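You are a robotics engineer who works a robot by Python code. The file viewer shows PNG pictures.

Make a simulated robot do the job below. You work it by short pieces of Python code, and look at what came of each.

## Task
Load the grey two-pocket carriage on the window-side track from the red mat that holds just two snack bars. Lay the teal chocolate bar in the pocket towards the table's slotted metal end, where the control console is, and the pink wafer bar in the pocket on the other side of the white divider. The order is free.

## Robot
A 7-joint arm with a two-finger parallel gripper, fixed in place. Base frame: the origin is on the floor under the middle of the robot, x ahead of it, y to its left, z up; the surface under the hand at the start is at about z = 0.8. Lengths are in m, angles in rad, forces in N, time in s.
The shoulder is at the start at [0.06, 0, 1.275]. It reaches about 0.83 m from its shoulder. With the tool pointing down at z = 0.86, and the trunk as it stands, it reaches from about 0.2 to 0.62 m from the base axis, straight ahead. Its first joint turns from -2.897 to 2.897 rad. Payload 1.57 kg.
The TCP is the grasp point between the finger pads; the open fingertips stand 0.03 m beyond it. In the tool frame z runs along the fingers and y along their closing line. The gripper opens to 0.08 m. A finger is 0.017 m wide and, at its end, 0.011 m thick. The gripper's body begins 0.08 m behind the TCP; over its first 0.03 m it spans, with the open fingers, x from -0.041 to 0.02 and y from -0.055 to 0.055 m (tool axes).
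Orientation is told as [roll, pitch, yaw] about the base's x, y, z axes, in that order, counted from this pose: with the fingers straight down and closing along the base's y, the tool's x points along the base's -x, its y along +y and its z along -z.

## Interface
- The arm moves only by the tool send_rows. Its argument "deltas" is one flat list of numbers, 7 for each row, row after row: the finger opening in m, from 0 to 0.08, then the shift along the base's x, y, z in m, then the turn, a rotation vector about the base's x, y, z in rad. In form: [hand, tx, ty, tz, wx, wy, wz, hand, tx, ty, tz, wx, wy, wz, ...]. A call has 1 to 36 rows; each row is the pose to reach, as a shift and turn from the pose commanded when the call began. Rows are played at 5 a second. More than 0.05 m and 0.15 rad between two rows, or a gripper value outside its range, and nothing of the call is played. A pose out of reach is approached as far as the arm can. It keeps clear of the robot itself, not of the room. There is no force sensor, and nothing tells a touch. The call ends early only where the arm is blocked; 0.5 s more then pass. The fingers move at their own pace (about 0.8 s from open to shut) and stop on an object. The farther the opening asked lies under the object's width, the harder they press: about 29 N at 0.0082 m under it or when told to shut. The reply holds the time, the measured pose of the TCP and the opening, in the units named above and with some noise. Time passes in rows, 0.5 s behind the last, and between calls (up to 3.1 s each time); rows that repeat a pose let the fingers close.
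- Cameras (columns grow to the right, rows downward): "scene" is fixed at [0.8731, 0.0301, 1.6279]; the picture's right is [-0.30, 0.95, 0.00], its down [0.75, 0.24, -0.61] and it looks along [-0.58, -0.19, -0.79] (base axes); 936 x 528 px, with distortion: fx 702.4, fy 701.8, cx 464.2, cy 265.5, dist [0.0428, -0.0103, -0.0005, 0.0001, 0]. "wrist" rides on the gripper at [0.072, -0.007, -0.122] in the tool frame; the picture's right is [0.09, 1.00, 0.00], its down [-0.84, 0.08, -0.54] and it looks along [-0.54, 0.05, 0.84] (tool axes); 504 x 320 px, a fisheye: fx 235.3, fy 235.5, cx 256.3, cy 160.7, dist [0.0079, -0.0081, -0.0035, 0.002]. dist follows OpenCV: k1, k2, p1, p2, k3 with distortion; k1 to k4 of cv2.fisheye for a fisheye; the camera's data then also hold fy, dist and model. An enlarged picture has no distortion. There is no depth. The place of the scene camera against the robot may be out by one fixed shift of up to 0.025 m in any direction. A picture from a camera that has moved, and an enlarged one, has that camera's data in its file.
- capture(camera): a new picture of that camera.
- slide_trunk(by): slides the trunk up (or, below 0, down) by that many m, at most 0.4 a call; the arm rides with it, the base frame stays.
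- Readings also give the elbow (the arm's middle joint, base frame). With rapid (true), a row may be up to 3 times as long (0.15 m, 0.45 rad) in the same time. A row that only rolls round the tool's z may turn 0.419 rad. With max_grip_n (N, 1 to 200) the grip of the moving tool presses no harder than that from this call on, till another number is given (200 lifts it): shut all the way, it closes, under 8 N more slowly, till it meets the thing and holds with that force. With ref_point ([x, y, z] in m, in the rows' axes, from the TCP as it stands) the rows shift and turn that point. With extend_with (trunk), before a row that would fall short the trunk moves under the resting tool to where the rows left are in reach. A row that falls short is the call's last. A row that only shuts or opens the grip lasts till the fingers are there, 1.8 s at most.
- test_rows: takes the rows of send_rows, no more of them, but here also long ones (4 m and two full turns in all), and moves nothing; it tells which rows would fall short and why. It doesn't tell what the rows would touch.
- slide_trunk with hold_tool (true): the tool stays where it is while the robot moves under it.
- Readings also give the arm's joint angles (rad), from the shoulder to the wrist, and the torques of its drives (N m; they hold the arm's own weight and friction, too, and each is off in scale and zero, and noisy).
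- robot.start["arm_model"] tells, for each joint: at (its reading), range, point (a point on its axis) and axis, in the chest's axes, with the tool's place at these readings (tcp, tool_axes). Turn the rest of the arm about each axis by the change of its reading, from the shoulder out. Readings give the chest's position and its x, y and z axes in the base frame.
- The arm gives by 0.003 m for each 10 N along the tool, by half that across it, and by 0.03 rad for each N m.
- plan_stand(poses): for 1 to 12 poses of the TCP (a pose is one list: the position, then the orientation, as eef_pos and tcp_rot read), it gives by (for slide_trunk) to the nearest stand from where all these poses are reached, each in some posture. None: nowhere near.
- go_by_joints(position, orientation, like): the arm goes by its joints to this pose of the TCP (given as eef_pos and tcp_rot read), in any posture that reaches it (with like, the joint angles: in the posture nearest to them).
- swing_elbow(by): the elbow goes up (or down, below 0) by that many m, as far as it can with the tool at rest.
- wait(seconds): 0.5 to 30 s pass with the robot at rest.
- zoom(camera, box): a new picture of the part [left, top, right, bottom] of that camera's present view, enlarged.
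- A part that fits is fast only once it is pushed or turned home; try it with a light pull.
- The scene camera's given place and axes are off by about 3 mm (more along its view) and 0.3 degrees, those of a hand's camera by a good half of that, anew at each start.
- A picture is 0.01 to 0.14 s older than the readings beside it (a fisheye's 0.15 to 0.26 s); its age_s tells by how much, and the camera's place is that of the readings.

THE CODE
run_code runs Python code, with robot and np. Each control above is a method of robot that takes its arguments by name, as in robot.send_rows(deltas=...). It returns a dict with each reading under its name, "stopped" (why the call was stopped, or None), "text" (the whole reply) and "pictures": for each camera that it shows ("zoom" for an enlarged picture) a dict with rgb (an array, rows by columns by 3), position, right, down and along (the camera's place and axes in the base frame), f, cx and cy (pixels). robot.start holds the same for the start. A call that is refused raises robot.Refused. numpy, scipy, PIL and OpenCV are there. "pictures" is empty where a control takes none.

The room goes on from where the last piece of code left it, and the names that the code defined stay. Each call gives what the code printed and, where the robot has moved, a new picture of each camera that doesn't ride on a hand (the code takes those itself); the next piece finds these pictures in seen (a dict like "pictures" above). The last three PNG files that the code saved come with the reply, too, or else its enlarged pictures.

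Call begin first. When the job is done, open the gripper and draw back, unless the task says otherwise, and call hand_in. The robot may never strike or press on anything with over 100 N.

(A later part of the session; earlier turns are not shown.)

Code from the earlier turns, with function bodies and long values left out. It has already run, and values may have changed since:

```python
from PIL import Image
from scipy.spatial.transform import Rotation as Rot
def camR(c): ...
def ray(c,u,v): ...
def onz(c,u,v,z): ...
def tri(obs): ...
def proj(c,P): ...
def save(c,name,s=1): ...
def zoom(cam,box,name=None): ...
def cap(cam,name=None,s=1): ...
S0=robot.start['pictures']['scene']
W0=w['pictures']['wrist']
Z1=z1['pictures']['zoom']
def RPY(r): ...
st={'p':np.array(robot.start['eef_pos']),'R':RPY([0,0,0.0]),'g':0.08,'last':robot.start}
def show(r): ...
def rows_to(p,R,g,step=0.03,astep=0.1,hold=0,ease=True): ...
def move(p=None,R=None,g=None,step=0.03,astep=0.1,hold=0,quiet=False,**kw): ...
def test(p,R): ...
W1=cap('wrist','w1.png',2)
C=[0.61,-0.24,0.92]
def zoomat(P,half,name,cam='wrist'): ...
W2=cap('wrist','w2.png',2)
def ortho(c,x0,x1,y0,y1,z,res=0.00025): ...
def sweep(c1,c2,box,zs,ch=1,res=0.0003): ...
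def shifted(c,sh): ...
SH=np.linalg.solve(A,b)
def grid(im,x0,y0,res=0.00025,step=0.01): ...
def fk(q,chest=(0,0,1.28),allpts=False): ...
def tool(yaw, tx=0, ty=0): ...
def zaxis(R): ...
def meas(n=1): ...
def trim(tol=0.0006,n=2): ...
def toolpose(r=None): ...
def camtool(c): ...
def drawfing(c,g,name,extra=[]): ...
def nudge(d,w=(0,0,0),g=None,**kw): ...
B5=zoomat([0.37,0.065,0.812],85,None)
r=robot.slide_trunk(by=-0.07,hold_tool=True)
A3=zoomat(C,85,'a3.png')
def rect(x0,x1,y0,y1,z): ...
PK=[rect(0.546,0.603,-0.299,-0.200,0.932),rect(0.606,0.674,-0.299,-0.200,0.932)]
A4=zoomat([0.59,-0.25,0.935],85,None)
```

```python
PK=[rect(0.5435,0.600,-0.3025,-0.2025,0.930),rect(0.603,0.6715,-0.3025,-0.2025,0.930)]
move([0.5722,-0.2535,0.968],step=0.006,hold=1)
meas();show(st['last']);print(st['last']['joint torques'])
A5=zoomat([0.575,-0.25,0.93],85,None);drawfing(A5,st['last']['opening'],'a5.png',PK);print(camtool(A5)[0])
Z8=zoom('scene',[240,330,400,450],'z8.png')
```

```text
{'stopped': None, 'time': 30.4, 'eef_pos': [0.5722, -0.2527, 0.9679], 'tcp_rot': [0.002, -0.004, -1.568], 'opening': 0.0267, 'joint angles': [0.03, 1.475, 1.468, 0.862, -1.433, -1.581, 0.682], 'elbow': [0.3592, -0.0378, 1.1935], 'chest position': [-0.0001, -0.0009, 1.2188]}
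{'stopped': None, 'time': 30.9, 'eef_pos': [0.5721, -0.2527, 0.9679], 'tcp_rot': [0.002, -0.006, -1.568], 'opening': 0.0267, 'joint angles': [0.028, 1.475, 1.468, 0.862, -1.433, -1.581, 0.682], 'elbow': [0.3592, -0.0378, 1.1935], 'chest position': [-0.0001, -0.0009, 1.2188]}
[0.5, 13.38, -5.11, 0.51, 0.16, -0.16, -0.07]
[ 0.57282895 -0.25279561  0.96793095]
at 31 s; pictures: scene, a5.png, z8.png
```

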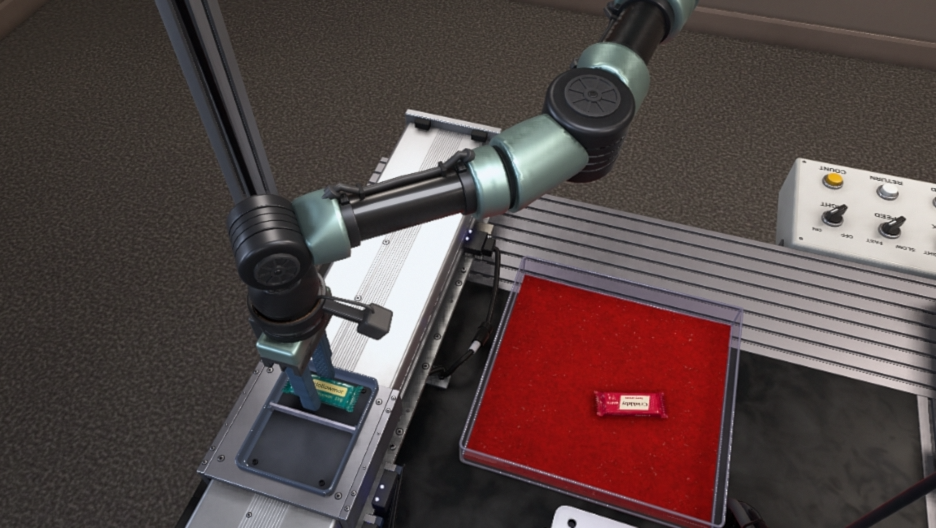

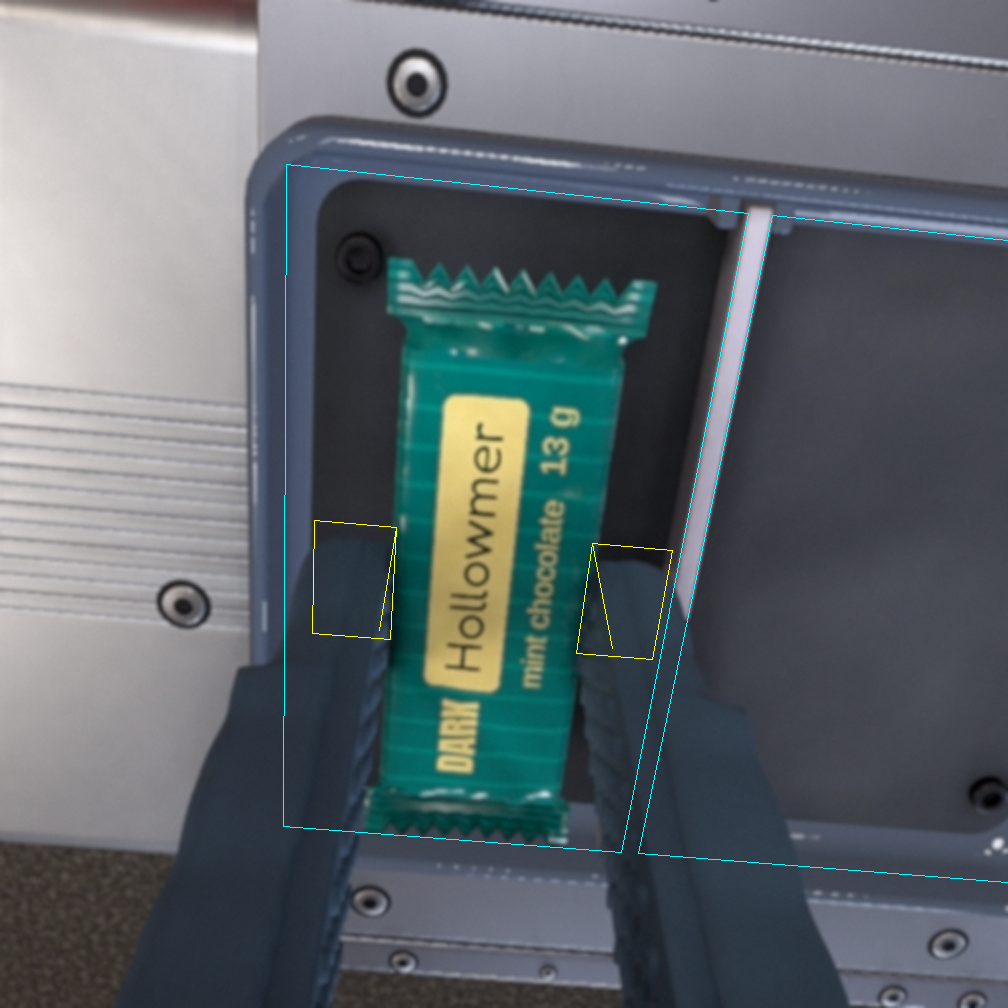

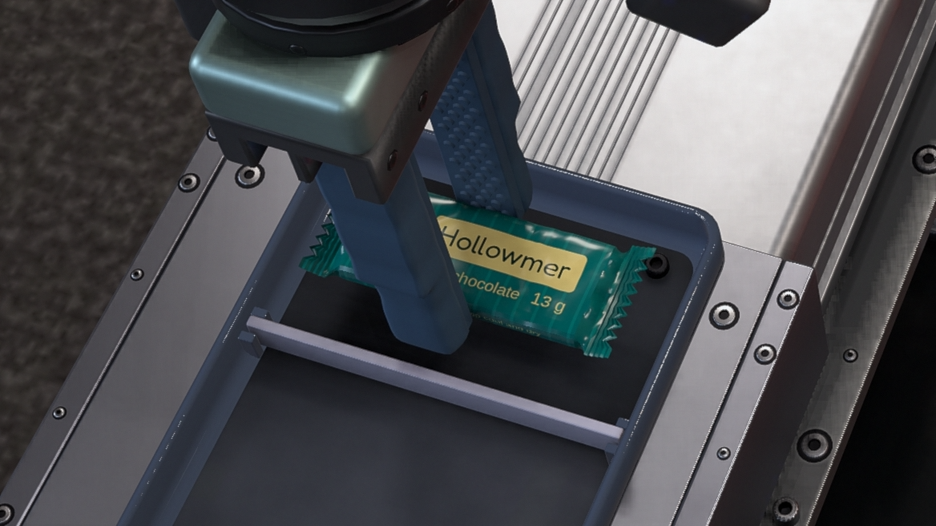

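```python
nudge([-0.0004,0,-0.006]);nudge([0,0,-0.006]);nudge([0,0,-0.004]);nudge([0,0,-0.002])
meas();show(st['last']);print(st['last']['joint torques'])
A6=zoomat([0.575,-0.25,0.92],85,None);drawfing(A6,st['last']['opening'],'a6.png',PK);print(camtool(A6)[0])
Z8=zoom('scene',[240,330,400,450],'z8.png')
```

```text
None [0.5716, -0.2539, 0.9611] [0.002, -0.006, -1.568] 0.0267 [0.57, 13.45, -5.16, 0.26, 0.19, -0.09, -0.04]
None [0.5713, -0.2528, 0.9553] [0.002, -0.006, -1.568] 0.0267 [0.58, 12.98, -5.07, 0.49, 0.21, -0.15, -0.08]
None [0.5701, -0.2532, 0.9534] [0.002, -0.006, -1.568] 0.0267 [0.94, 11.65, -4.38, 0.24, 0.24, -0.02, -0.03]
None [0.5701, -0.2533, 0.9532] [0.004, -0.004, -1.568] 0.0267 [0.95, 10.86, -4.12, 0.09, 0.25, 0.0, -0.05]
{'stopped': None, 'time': 33.4, 'eef_pos': [0.5701, -0.2533, 0.9532], 'tcp_rot': [0.004, -0.004, -1.568], 'opening': 0.0267, 'joint angles': [0.033, 1.449, 1.473, 0.853, -1.415, -1.559, 0.684], 'elbow': [0.3582, -0.0382, 1.1845], 'chest position': [-0.0004, -0.0007, 1.2188]}
[0.58, 11.31, -4.14, 0.53, 0.14, -0.09, -0.08]
[ 0.57212251 -0.25180802  0.9536911 ]
at 33 s; pictures: scene, a6.png, z8.png
```

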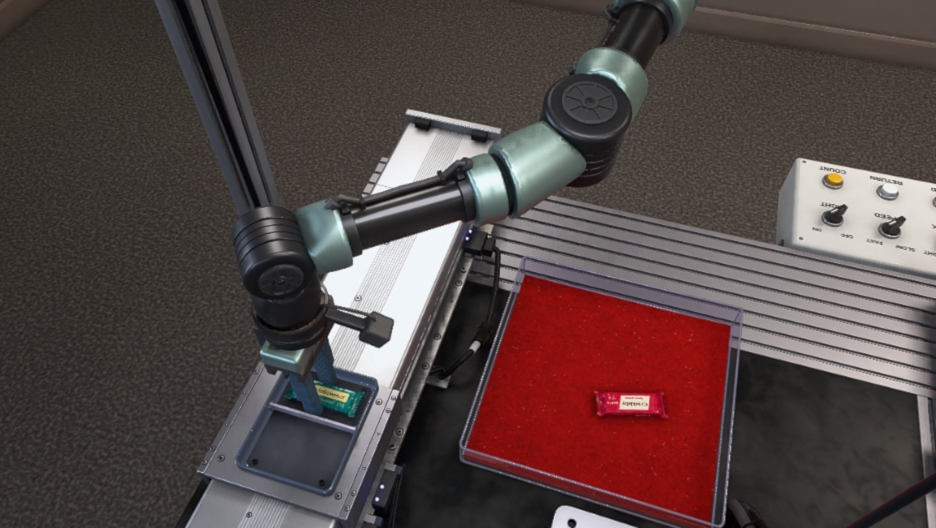

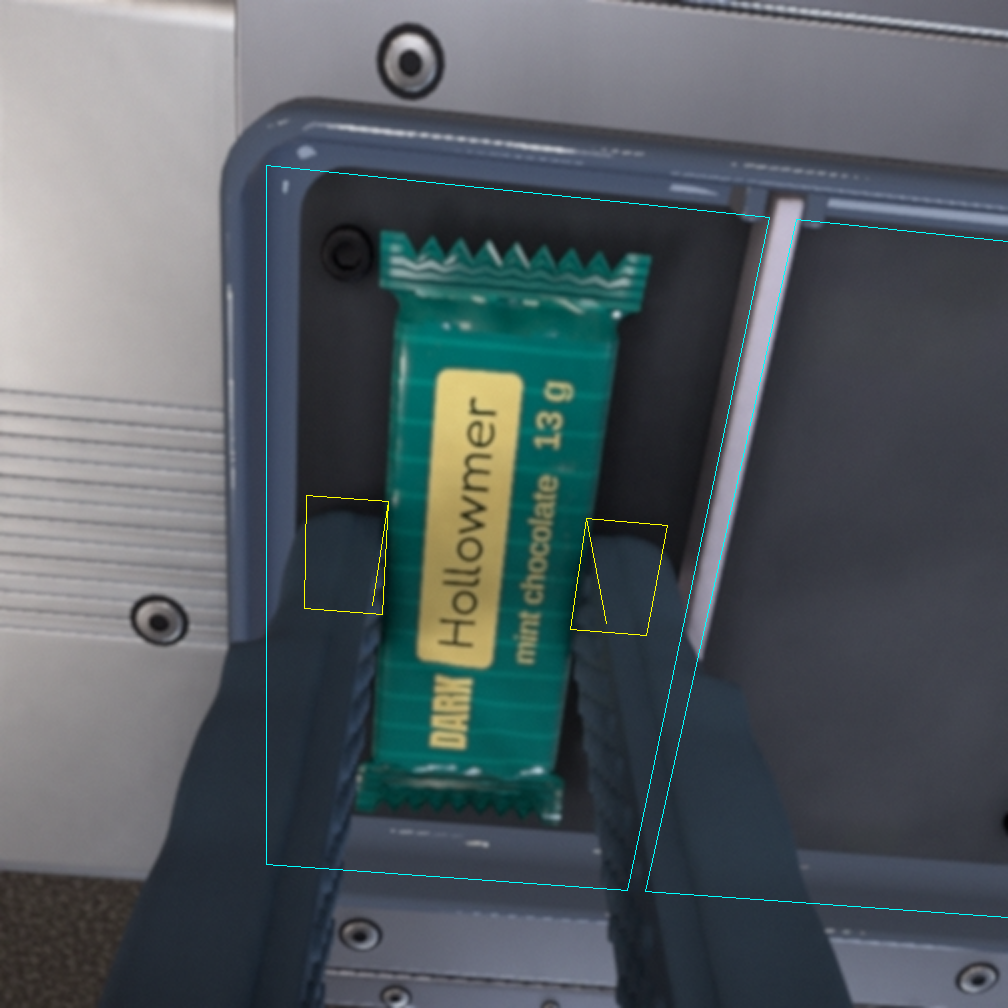

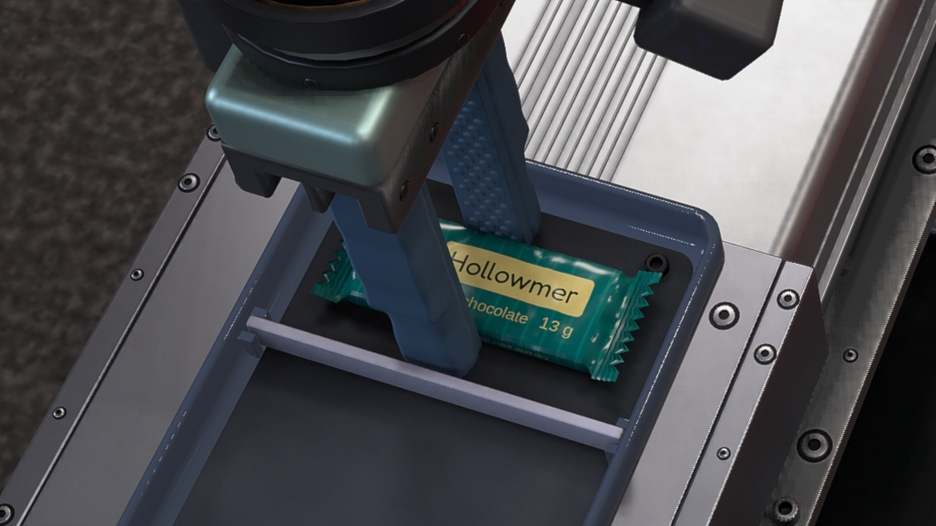

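```python
Z8s=shifted(Z8,SH);Z1s=shifted(Z1,SH)
h=lambda a:(a[0]/2-0.25,a[1]/2-0.25)
for nm,a,b in [('screw',(657,262),(347,254)),('plate screw',(723,315),(410,62)),('crimp a',(661,273),(382,231)),('crimp b',(615,382),(650,256)),('crimp d',(313,291),(560,822)),('div',(622,437),(790,199))]:
    print(nm,tri([(Z8s,*a),(A6,*h(b))]))
print('on mat')
for nm,a,b in [('a',(360,109),(409,146)),('b',(451,106),(683,171)),('c',(401,333),(387,737)),('d',(498,329),(597,754)),('lab',(391,146),(467,286))]:
    print(nm,tri([(Z1s,*a),(B5,*h(b))]))
print(sweep(Z1s,B5,(0.31,0.35,0.08,0.11),np.arange(0.802,0.812,0.001)))
print('bar top on mat',sweep(Z1s,B5,(0.345,0.39,0.052,0.078),np.arange(0.811,0.819,0.001),0))
print('bar top now',sweep(Z8s,A6,(0.560,0.583,-0.245,-0.222),np.arange(0.924,0.936,0.001),0,0.0002))
print('floor',sweep(Z8s,A6,(0.615,0.635,-0.28,-0.215),np.arange(0.916,0.926,0.001),0,0.0003))
Z9=zoom('scene',[270,365,370,425],'z9.png')
A7=zoom('wrist',[215,95,305,165],'a7.png')
```

```text
screw (array([ 0.55143666, -0.2137878 ,  0.9154687 ]), [0.0004, 0.0004])
plate screw (array([ 0.55791824, -0.19273579,  0.91036843]), [0.0001, 0.0001])
crimp a (array([ 0.55595953, -0.21000318,  0.91982385]), [0.0002, 0.0002])
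crimp b (array([ 0.58842699, -0.2089883 ,  0.92203702]), [0.0006, 0.0006])
crimp d (array([ 0.58903197, -0.29160147,  0.92576076]), [0.0016, 0.0016])
div (array([ 0.60285849, -0.20053143,  0.92553553]), [0.0006, 0.0006])
on mat
a (array([0.33086241, 0.03472789, 0.81130383]), [0.0002, 0.0002])
b (array([0.32004325, 0.0640223 , 0.81082344]), [0.0001, 0.0001])
c (array([0.40968057, 0.06346692, 0.8108139 ]), [0.0001, 0.0001])
d (array([0.39891248, 0.09305545, 0.8111429 ]), [0.0003, 0.0003])
lab (array([0.34239489, 0.04720075, 0.81174062]), [0.0004, 0.0004])
[(np.float64(0.802), 0.92, -1.8, -0.6), (np.float64(0.803), 0.91, -0.9, -0.3), (np.float64(0.804), 0.9, 0.0, -0.3), (np.float64(0.805), 0.89, 0.6, 0.0), (np.float64(0.806), 0.88, 1.4999999999999998, 0.3), (np.float64(0.807), 0.84, 2.4, 0.6), (np.float64(0.808), 0.79, 3.2999999999999994, 0.9), (np.float64(0.809), 0.64, 3.6, 1.2), (np.float64(0.81), 0.26, -2.4, -2.9999999999999996), (np.float64(0.811), 0.23, -1.4999999999999998, -2.6999999999999997), (np.float64(0.812), 0.23, -0.9, -2.4)]
bar top on mat [(np.float64(0.811), 0.94, -0.9, 0.0), (np.float64(0.812), 0.94, 0.0, 0.0), (np.float64(0.813), 0.94, 1.2, 0.3), (np.float64(0.814), 0.94, 2.1, 0.3), (np.float64(0.815), 0.94, 3.2999999999999994, 0.6), (np.float64(0.816), 0.82, 3.6, 0.6), (np.float64(0.817), 0.7, 3.6, 0.3), (np.float64(0.818), 0.68, 2.9999999999999996, -0.3)]
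bar top now [(np.float64(0.924), 0.88, 1.0, 1.6), (np.float64(0.925), 0.9, 1.4, 1.6), (np.float64(0.926), 0.9, 1.8000000000000003, 1.8000000000000003), (np.float64(0.927), 0.91, 2.4000000000000004, 1.8000000000000003), (np.float64(0.928), 0.76, 2.4000000000000004, 1.8000000000000003), (np.float64(0.929), 0.38, 2.4000000000000004, 1.8000000000000003), (np.float64(0.93), 0.31, -2.4000000000000004, -1.6), (np.float64(0.931), 0.3, -2.0, -1.6), (np.float64(0.932), 0.3, -1.6, -0.2), (np.float64(0.933), 0.31, -1.0, -0.2), (np.float64(0.934), 0.31, -0.4, 0.0), (np.float64(0.935), 0.32, 0.0, 0.4), (np.float64(0.936), 0.32, 0.6000000000000001, 0.6000000000000001)]
floor [(np.float64(0.916), 0.15, -3.6, 0.0), (np.float64(0.917), 0.15, -3.6, -0.3), (np.float64(0.918), 0.16, -3.2999999999999994, -0.9), (np.float64(0.919), 0.17, -2.9999999999999996, -1.2), (np.float64(0.92), 0.18, -2.6999999999999997, -1.4999999999999998), (np.float64(0.921), 0.19, -2.1, -1.4999999999999998), (np.float64(0.922), 0.18, -1.8, -1.8), (np.float64(0.923), 0.18, -0.9, -2.1), (np.float64(0.924), 0.21, -0.3, -2.4), (np.float64(0.925), 0.24, 0.3, -2.1), (np.float64(0.926), 0.29, 1.2, -2.1)]
at 33 s; pictures: z9.png, a7.png
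```

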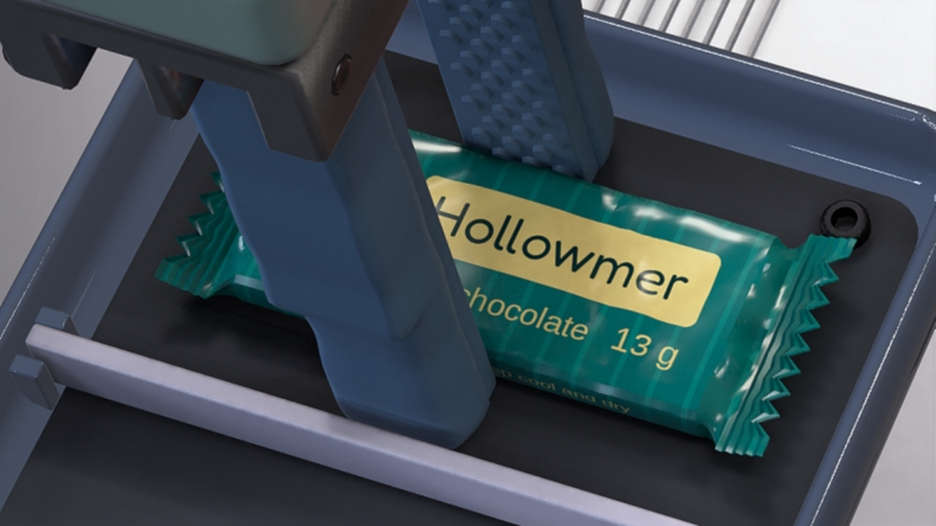

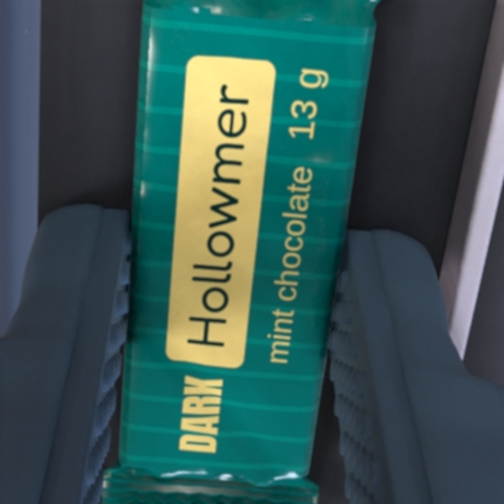

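```python
nudge([0.0003,0,0.0015])
nudge([0,0,0],g=0.031)
meas();show(st['last']);print(st['last']['joint torques'])
Z9=zoom('scene',[270,365,370,425],'z9.png')
A7=zoom('wrist',[200,60,320,200],'a7.png')
```

```text
None [0.5706, -0.2532, 0.9532] [0.002, -0.004, -1.568] 0.0267 [0.18, 12.25, -4.65, 0.38, 0.3, 0.01, -0.04]
None [0.5702, -0.2523, 0.9516] [0.0, -0.004, -1.568] 0.0316 [0.61, 12.63, -4.73, 0.2, 0.16, -0.15, -0.03]
{'stopped': None, 'time': 35.2, 'eef_pos': [0.5703, -0.2523, 0.9516], 'tcp_rot': [0.0, -0.004, -1.568], 'opening': 0.0316, 'joint angles': [0.035, 1.447, 1.473, 0.848, -1.415, -1.559, 0.688], 'elbow': [0.3572, -0.0405, 1.1858], 'chest position': [-0.0002, -0.0008, 1.2188]}
[0.5, 12.84, -4.87, 0.58, 0.2, -0.07, -0.09]
at 35 s; pictures: scene, z9.png, a7.png
```

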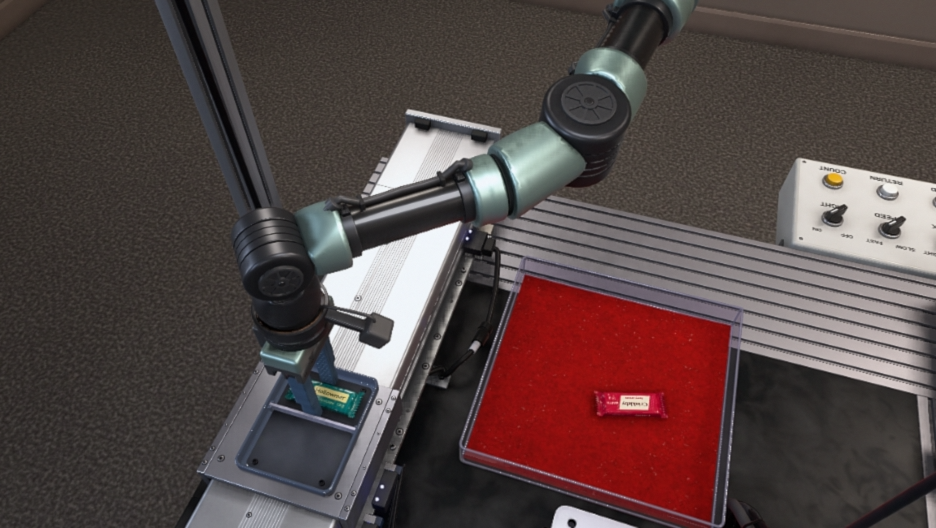

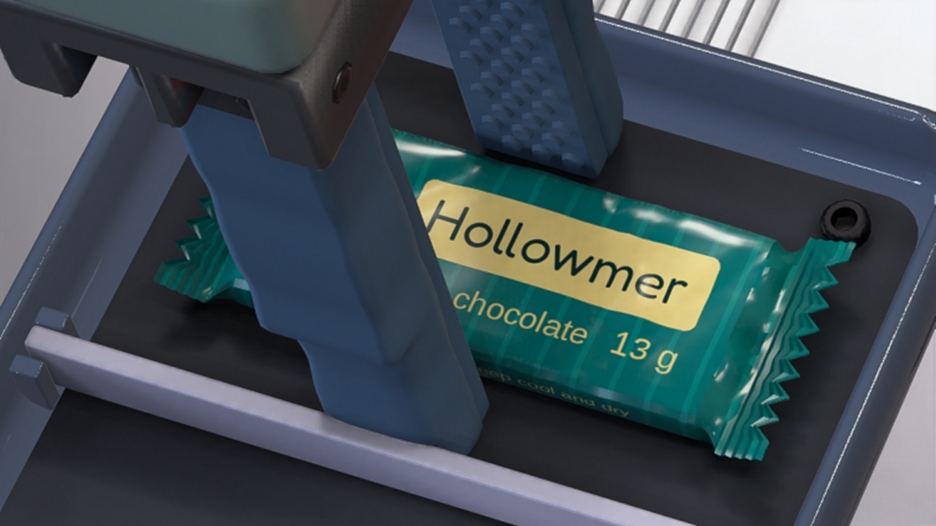

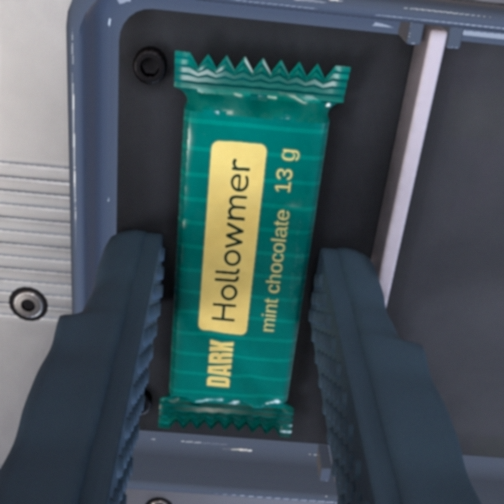

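```python
st['p']=np.array([0.5715,-0.2527,0.9516])
move([0.5715,-0.2527,0.985],step=0.008)
move([0.53,-0.23,1.03],step=0.02,g=0.031)
Z10=zoom('scene',[220,340,400,500],'z10.png')
print('box corner screw',tri([(W1,816/2,356/2),(W2,818/2,356/2)]),tri([(W1,816/2,356/2),(shifted(S0,SH),572,523)]))
print('bracket',tri([(W1,908/2,374/2),(W2,830/2,373/2)]))
print('box top r',tri([(W1,914/2,350/2),(W2,835/2,342/2)]))
for c,pp in ((W1,[(950,420),(1000,500)]),(W2,[(900,430),(975,560)]),(W0,[(920,480),(970,580)])):
    print([onz(c,u/2,v/2,0.95).round(3) for u,v in pp[:1]],[ray(c,u/2,v/2)[1].round(3) for u,v in pp])
PYAW=np.radians(17.0)
RG_=Rot.from_rotvec([0,0,PYAW])*tool(-np.pi/2,-np.radians(20),0)
print(RG_.as_euler('xyz'),zaxis(RG_))
print(test([0.42,0.10,1.0],RG_))
```

```text
{'stopped': None, 'time': 36.5, 'eef_pos': [0.5716, -0.2539, 0.984], 'tcp_rot': [0.002, -0.004, -1.568], 'opening': 0.0316, 'joint angles': [0.031, 1.484, 1.447, 0.862, -1.426, -1.604, 0.681], 'elbow': [0.3581, -0.038, 1.2042], 'chest position': [-0.0011, -0.0008, 1.2257]}
{'stopped': None, 'time': 37.7, 'eef_pos': [0.5308, -0.2301, 1.031], 'tcp_rot': [0.005, -0.005, -1.567], 'opening': 0.0316, 'joint angles': [-0.157, 1.515, 1.393, 1.239, -1.457, -1.714, 0.497], 'elbow': [0.3648, 0.0166, 1.2128], 'chest position': [-0.0014, -0.0007, 1.2257]}
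box corner screw (array([-5.83631952, -9.55365618, 10.40476683]), [0.0123, 0.0123]) (array([0.62454217, 0.04320765, 0.91509236]), [0.0002, 0.0002])
bracket (array([0.63762933, 0.1906012 , 0.92006016]), [0.0007, 0.0007])
box top r (array([0.60813409, 0.18273213, 0.91551426]), [0.0009, 0.0009])
[array([0.68 , 0.293, 0.95 ])] [array([ 0.389,  0.835, -0.39 ]), array([ 0.421,  0.883, -0.209])]
[array([0.689, 0.318, 0.95 ])] [array([ 0.456,  0.772, -0.442]), array([ 0.509,  0.848, -0.151])]
[array([0.728, 0.362, 0.95 ])] [array([ 0.498,  0.796, -0.344]), array([ 0.534,  0.836, -0.124])]
[ 0.         -0.34906585 -1.27409035] [ 0.09999701 -0.32707549 -0.93969262]
every row is in reach
at 38 s; pictures: scene, z10.png
```

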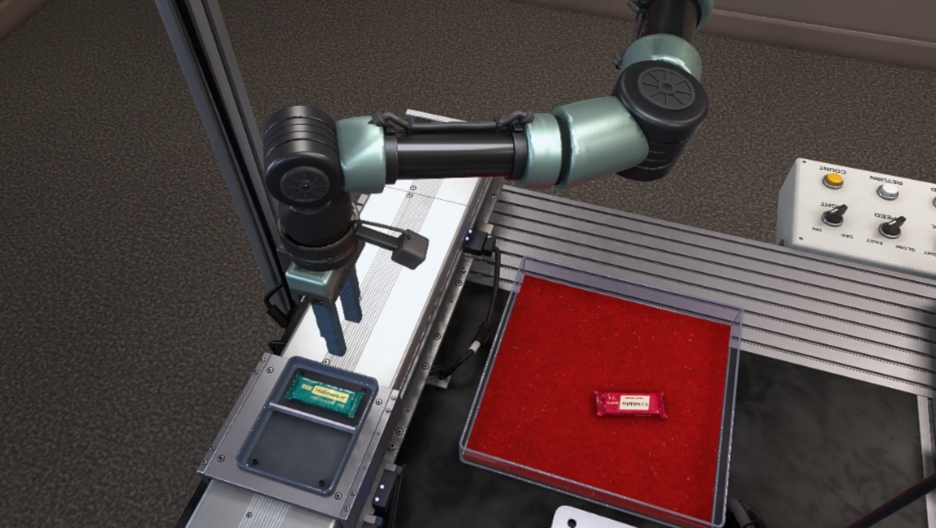

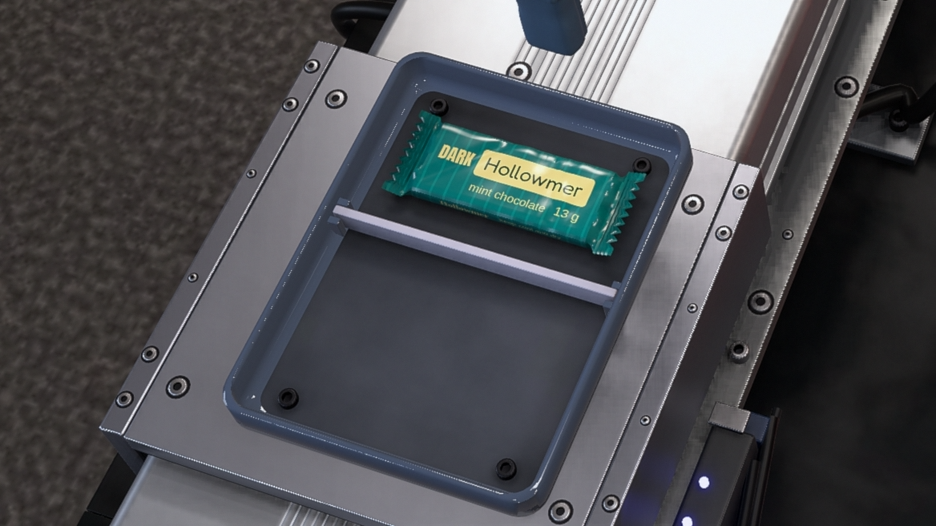

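```python
move([0.42,0.09,1.02],RG_,g=0.055,step=0.03)
ax=np.array([-np.sin(PYAW),np.cos(PYAW),0])
PC=np.array([0.4203,0.0866,0])
tip=PC-0.0015*ax+[0,0,0.86]
move(tip-0.03*zaxis(RG_),step=0.02,hold=1)
meas();show(st['last'])
B8=zoomat([0.42,0.087,0.82],85,None);drawfing(B8,0.055,'b8.png')
Z11=zoom('scene',[560,340,700,440],'z11.png')
Image.fromarray(np.hstack([grid(ortho(c,0.37,0.47,0.02,0.15,0.8135),0.37,0.02) for c in (B8,shifted(Z11,SH))])).save('o1.png')
```

```text
{'stopped': None, 'time': 40.6, 'eef_pos': [0.42, 0.0921, 1.0211], 'tcp_rot': [0.004, -0.353, -1.278], 'opening': 0.0553, 'joint angles': [-1.405, 1.218, 1.307, 1.998, -1.585, -1.684, 0.714], 'elbow': [0.1372, 0.2763, 1.1281], 'chest position': [0.0003, -0.0006, 1.2258]}
{'stopped': None, 'time': 42.5, 'eef_pos': [0.4187, 0.0949, 0.8887], 'tcp_rot': [0.004, -0.351, -1.278], 'opening': 0.0553, 'joint angles': [-1.503, 1.016, 1.587, 1.911, -1.311, -1.513, 0.892], 'elbow': [0.1085, 0.2503, 1.0652], 'chest position': [0.0001, -0.0005, 1.2258]}
{'stopped': None, 'time': 43.0, 'eef_pos': [0.4187, 0.0947, 0.8888], 'tcp_rot': [0.004, -0.351, -1.278], 'opening': 0.0553, 'joint angles': [-1.501, 1.016, 1.587, 1.911, -1.311, -1.513, 0.892], 'elbow': [0.1085, 0.2503, 1.0652], 'chest position': [0.0001, -0.0005, 1.2258]}
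at 43 s; pictures: scene, b8.png, z11.png, o1.png
```

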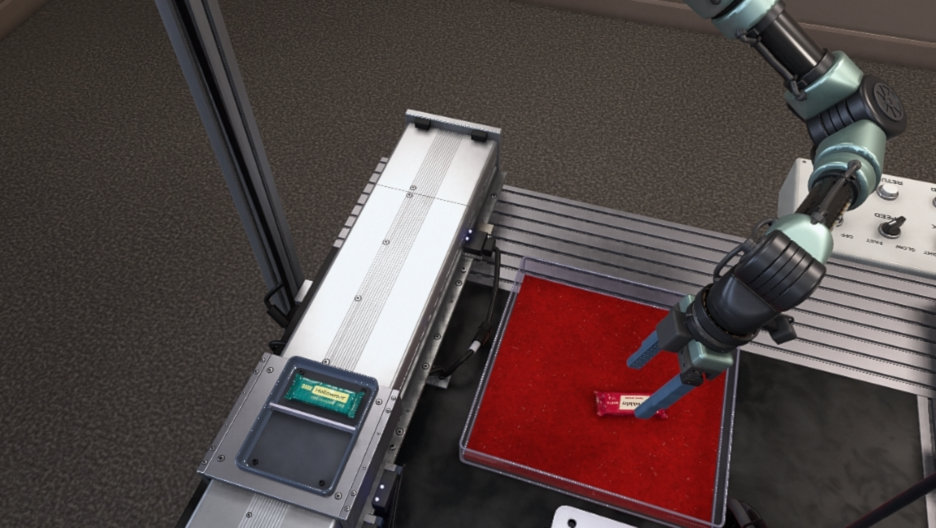

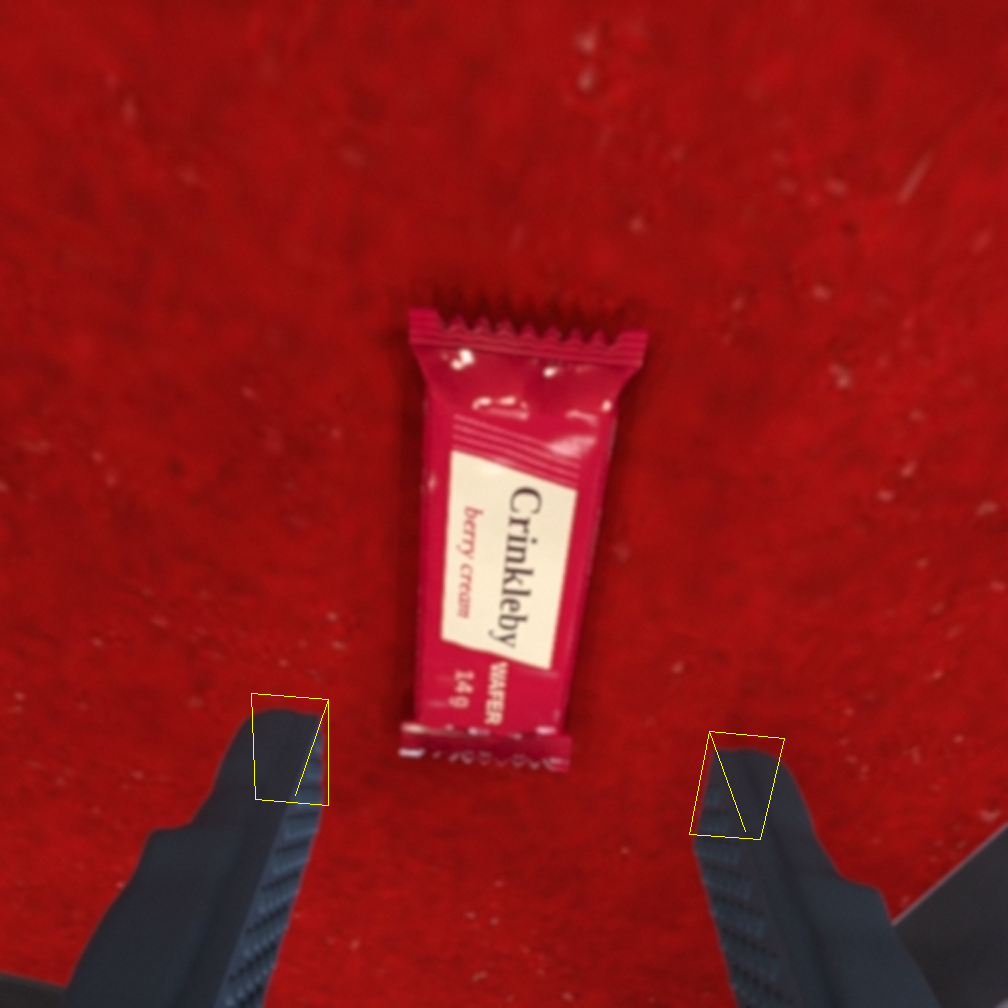

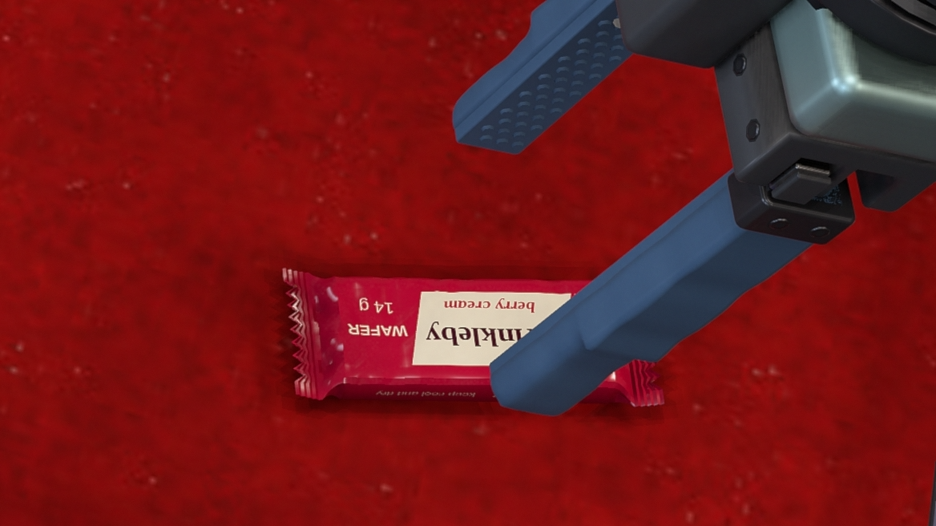

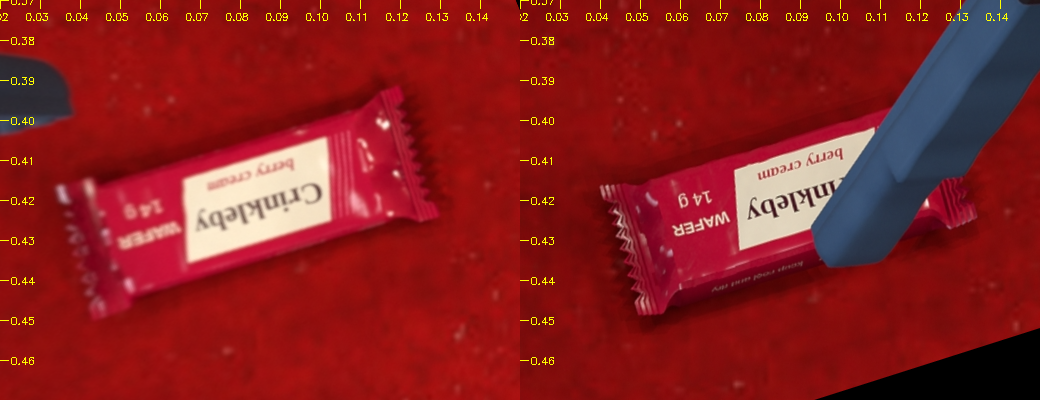

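```python
PC=np.array([0.4190,0.0860,0])
tip=PC-0.001*ax+[0,0,0.825]
move(tip-0.03*zaxis(RG_),step=0.012,hold=1)
tip=PC-0.001*ax+[0,0,0.8092]
move(tip-0.03*zaxis(RG_),step=0.005,hold=1)
p,R=meas();print('tip',p+0.03*zaxis(R),'want',tip,st['last']['joint torques'])
B9=zoomat([0.42,0.087,0.815],85,None);drawfing(B9,0.055,'b9.png')
Z11=zoom('scene',[570,360,700,440],'z11.png')
```

```text
{'stopped': None, 'time': 44.1, 'eef_pos': [0.4158, 0.0942, 0.8537], 'tcp_rot': [0.004, -0.351, -1.278], 'opening': 0.0553, 'joint angles': [-1.524, 0.979, 1.665, 1.864, -1.26, -1.447, 0.937], 'elbow': [0.1021, 0.2477, 1.058], 'chest position': [0.0001, -0.0005, 1.2261]}
{'stopped': None, 'time': 45.2, 'eef_pos': [0.4155, 0.0945, 0.8369], 'tcp_rot': [0.002, -0.351, -1.278], 'opening': 0.0553, 'joint angles': [-1.525, 0.956, 1.689, 1.833, -1.236, -1.421, 0.963], 'elbow': [0.102, 0.2422, 1.0463], 'chest position': [0.0001, -0.0005, 1.2261]}
tip [0.41869213 0.08475861 0.80892935] want [0.41929237 0.0850437  0.8092    ] [0.54, 7.17, -5.71, 2.72, -0.1, 0.03, -0.08]
at 46 s; pictures: scene, b9.png, z11.png
```

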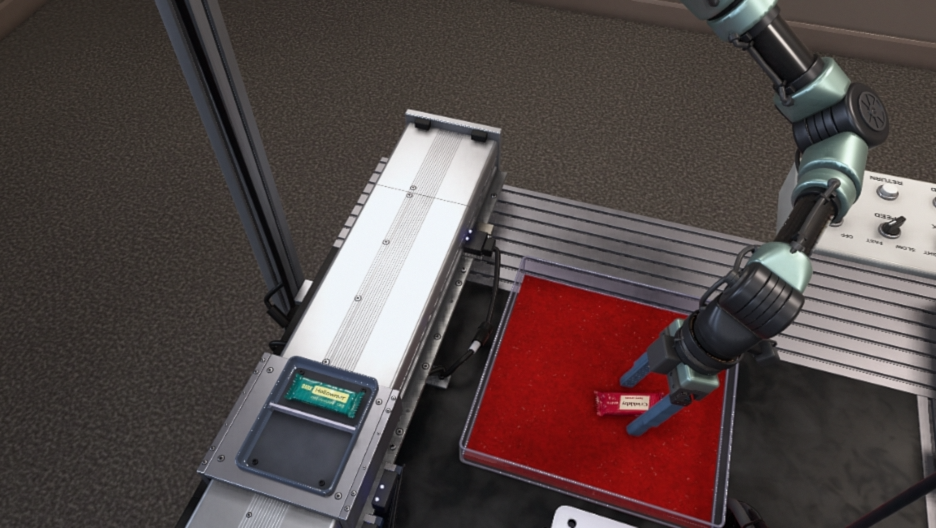

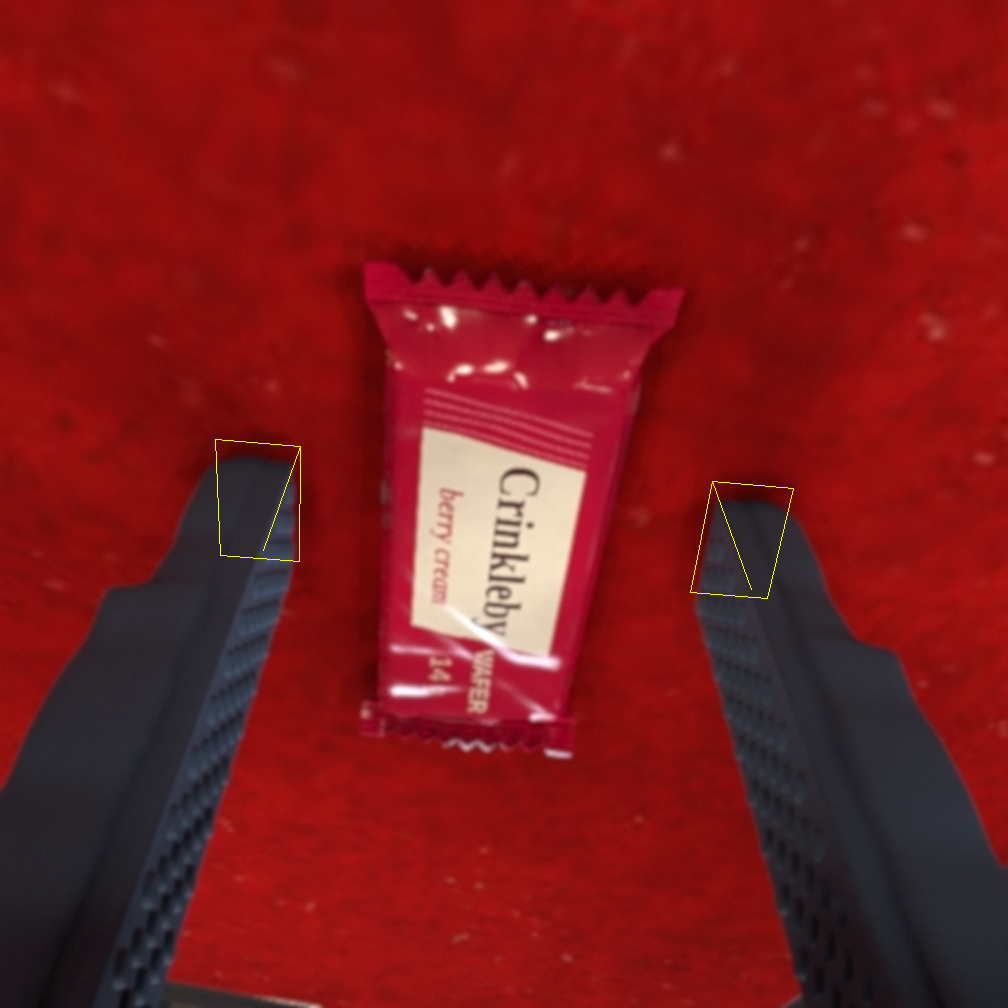

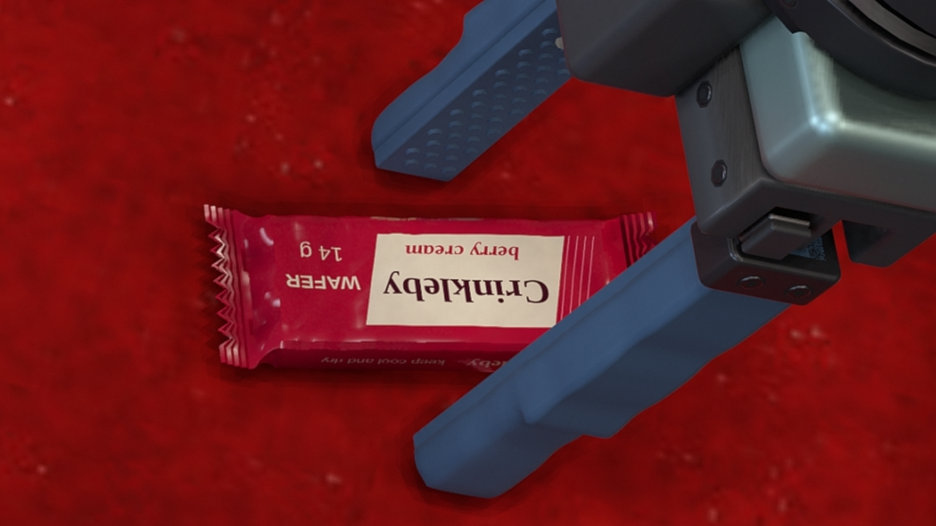

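```python
nudge([0,0,0],g=0.0,max_grip_n=7)
pG,RGm=meas();print(pG,st['last']['opening'],st['last']['joint torques'])
B10=zoomat([0.42,0.087,0.815],85,None);drawfing(B10,st['last']['opening'],'b10.png')
move(st['p']+[0,0,0.035],step=0.01)
meas()
B11=zoomat([0.42,0.087,0.85],85,None);drawfing(B11,st['last']['opening'],'b11.png')
Z12=zoom('scene',[570,350,710,440],'z12.png')
```

```text
None [0.4156, 0.0946, 0.8372] [0.004, -0.351, -1.278] 0.0287 [0.5, 6.73, -5.76, 2.66, -0.1, 0.03, -0.07]
[0.4156 0.0946 0.8372] 0.0287 [0.41, 6.8, -5.67, 2.65, -0.1, 0.03, -0.09]
{'stopped': None, 'time': 50.1, 'eef_pos': [0.4168, 0.0936, 0.8719], 'tcp_rot': [0.004, -0.351, -1.278], 'opening': 0.0235, 'joint angles': [-1.517, 0.995, 1.627, 1.894, -1.281, -1.482, 0.913], 'elbow': [0.1046, 0.248, 1.0621], 'chest position': [0.0001, -0.0005, 1.2261]}
at 51 s; pictures: scene, b10.png, b11.png, z12.png
```

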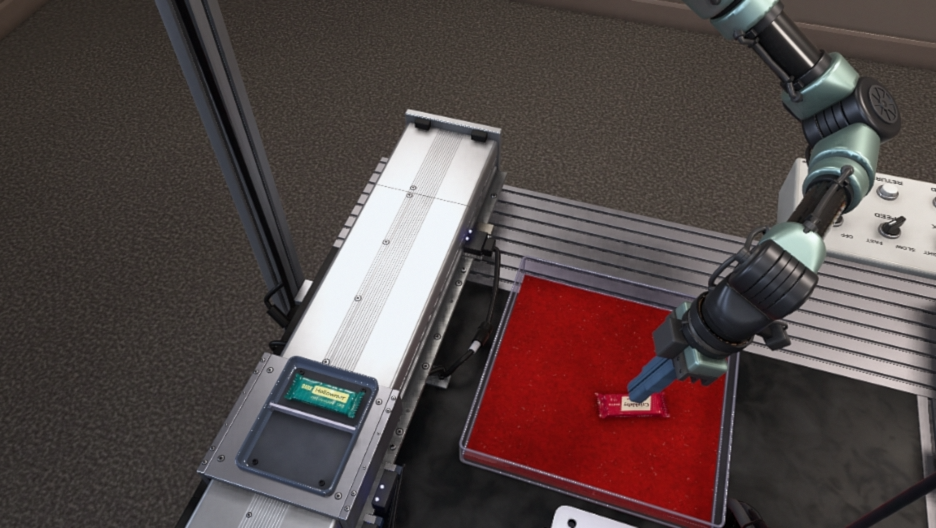

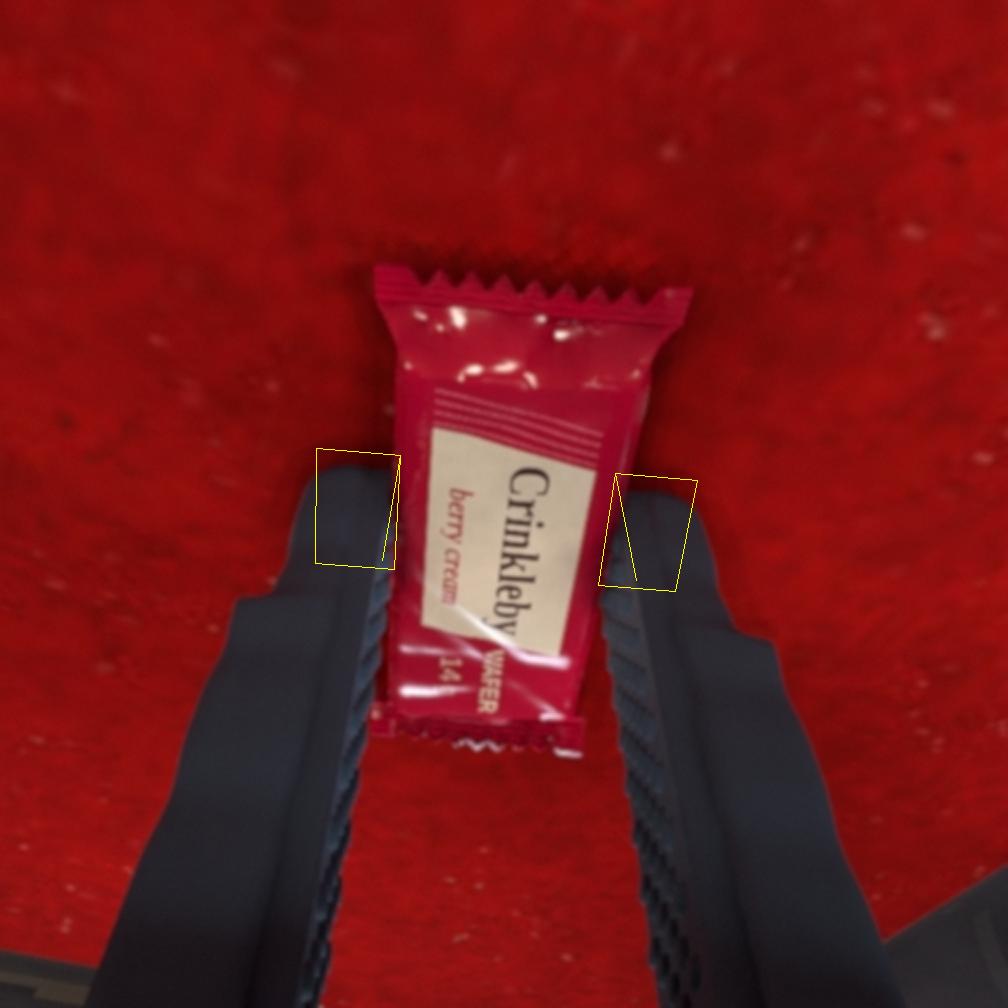

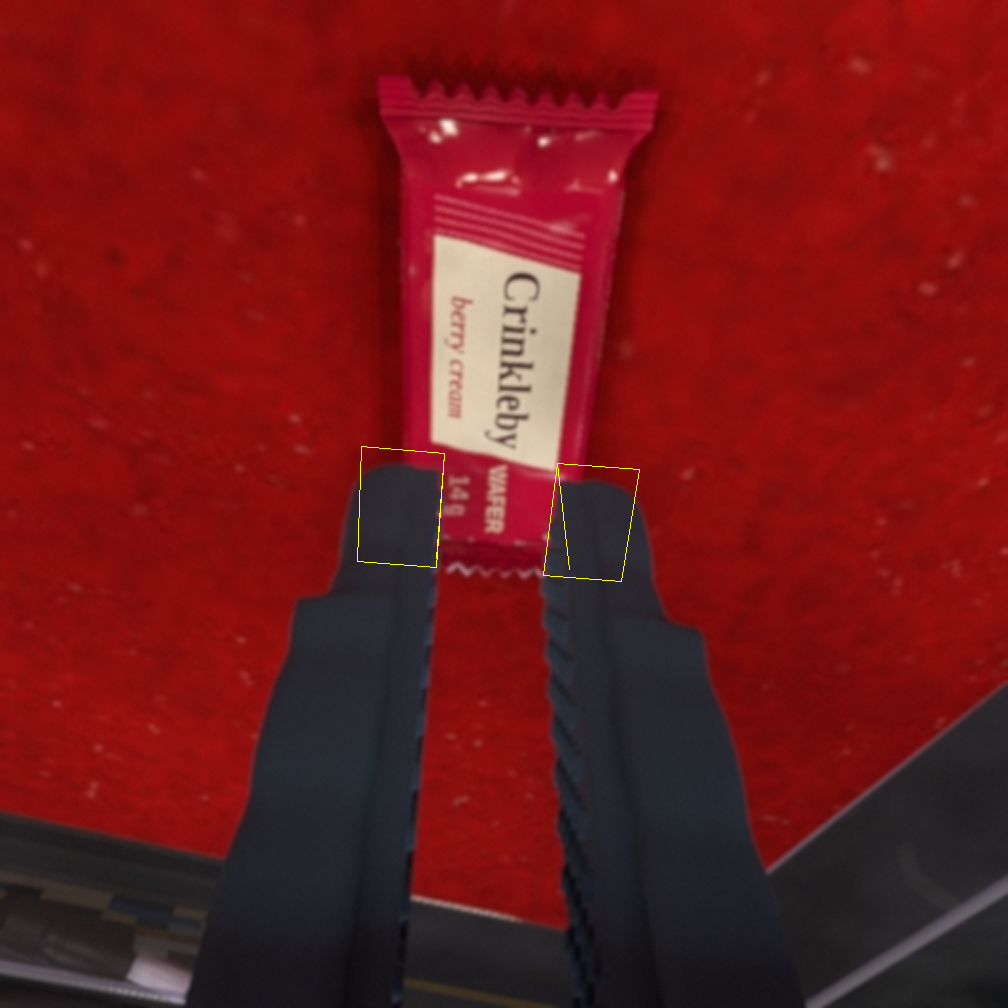

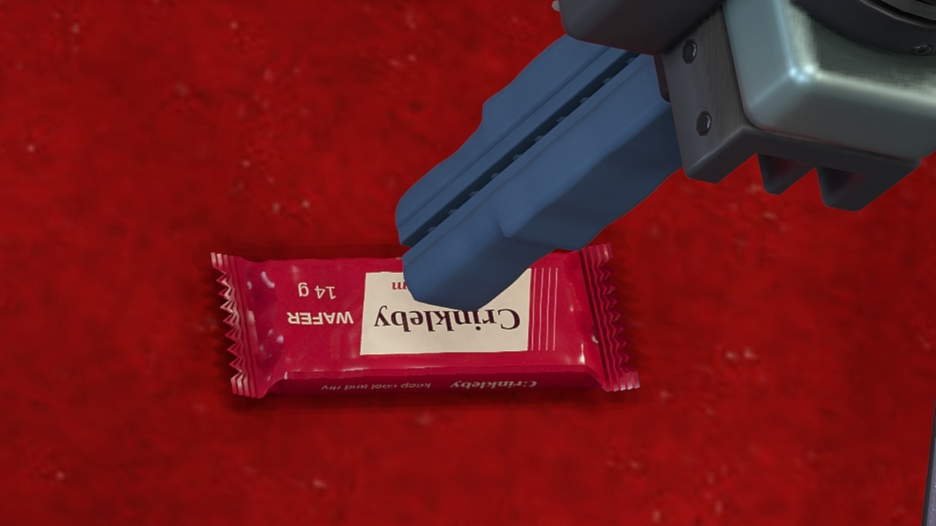

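```python
print(st['last']['opening'])
Z13=zoom('scene',[570,360,700,440],None)
RU=Rot.from_rotvec([0,0,np.radians(-90+20)])
move([0.419,0.087,0.885],RU,g=0.05,step=0.01,astep=0.06,hold=2,max_grip_n=10)
meas();show(st['last'])
B12=zoomat([0.42,0.087,0.82],85,None);drawfing(B12,0.05,'b12.png')
Z14=zoom('scene',[570,360,700,440],'z14.png')
Image.fromarray(np.hstack([grid(ortho(c,0.37,0.47,0.02,0.15,0.8135),0.37,0.02) for c in (B12,shifted(Z13,SH))])).save('o1.png')
```

```text
0.015
{'stopped': None, 'time': 53.0, 'eef_pos': [0.4182, 0.0875, 0.8843], 'tcp_rot': [0.002, -0.006, -1.222], 'opening': 0.0499, 'joint angles': [-1.283, 1.126, 1.651, 1.948, -1.129, -1.658, 0.559], 'elbow': [0.1676, 0.2518, 1.0956], 'chest position': [0.001, 0.0005, 1.2262]}
{'stopped': None, 'time': 53.5, 'eef_pos': [0.4183, 0.0875, 0.8842], 'tcp_rot': [0.002, -0.008, -1.222], 'opening': 0.0499, 'joint angles': [-1.285, 1.126, 1.649, 1.948, -1.129, -1.658, 0.56], 'elbow': [0.1676, 0.2518, 1.0956], 'chest position': [0.001, 0.0005, 1.2262]}
at 54 s; pictures: scene, b12.png, z14.png, o1.png
```

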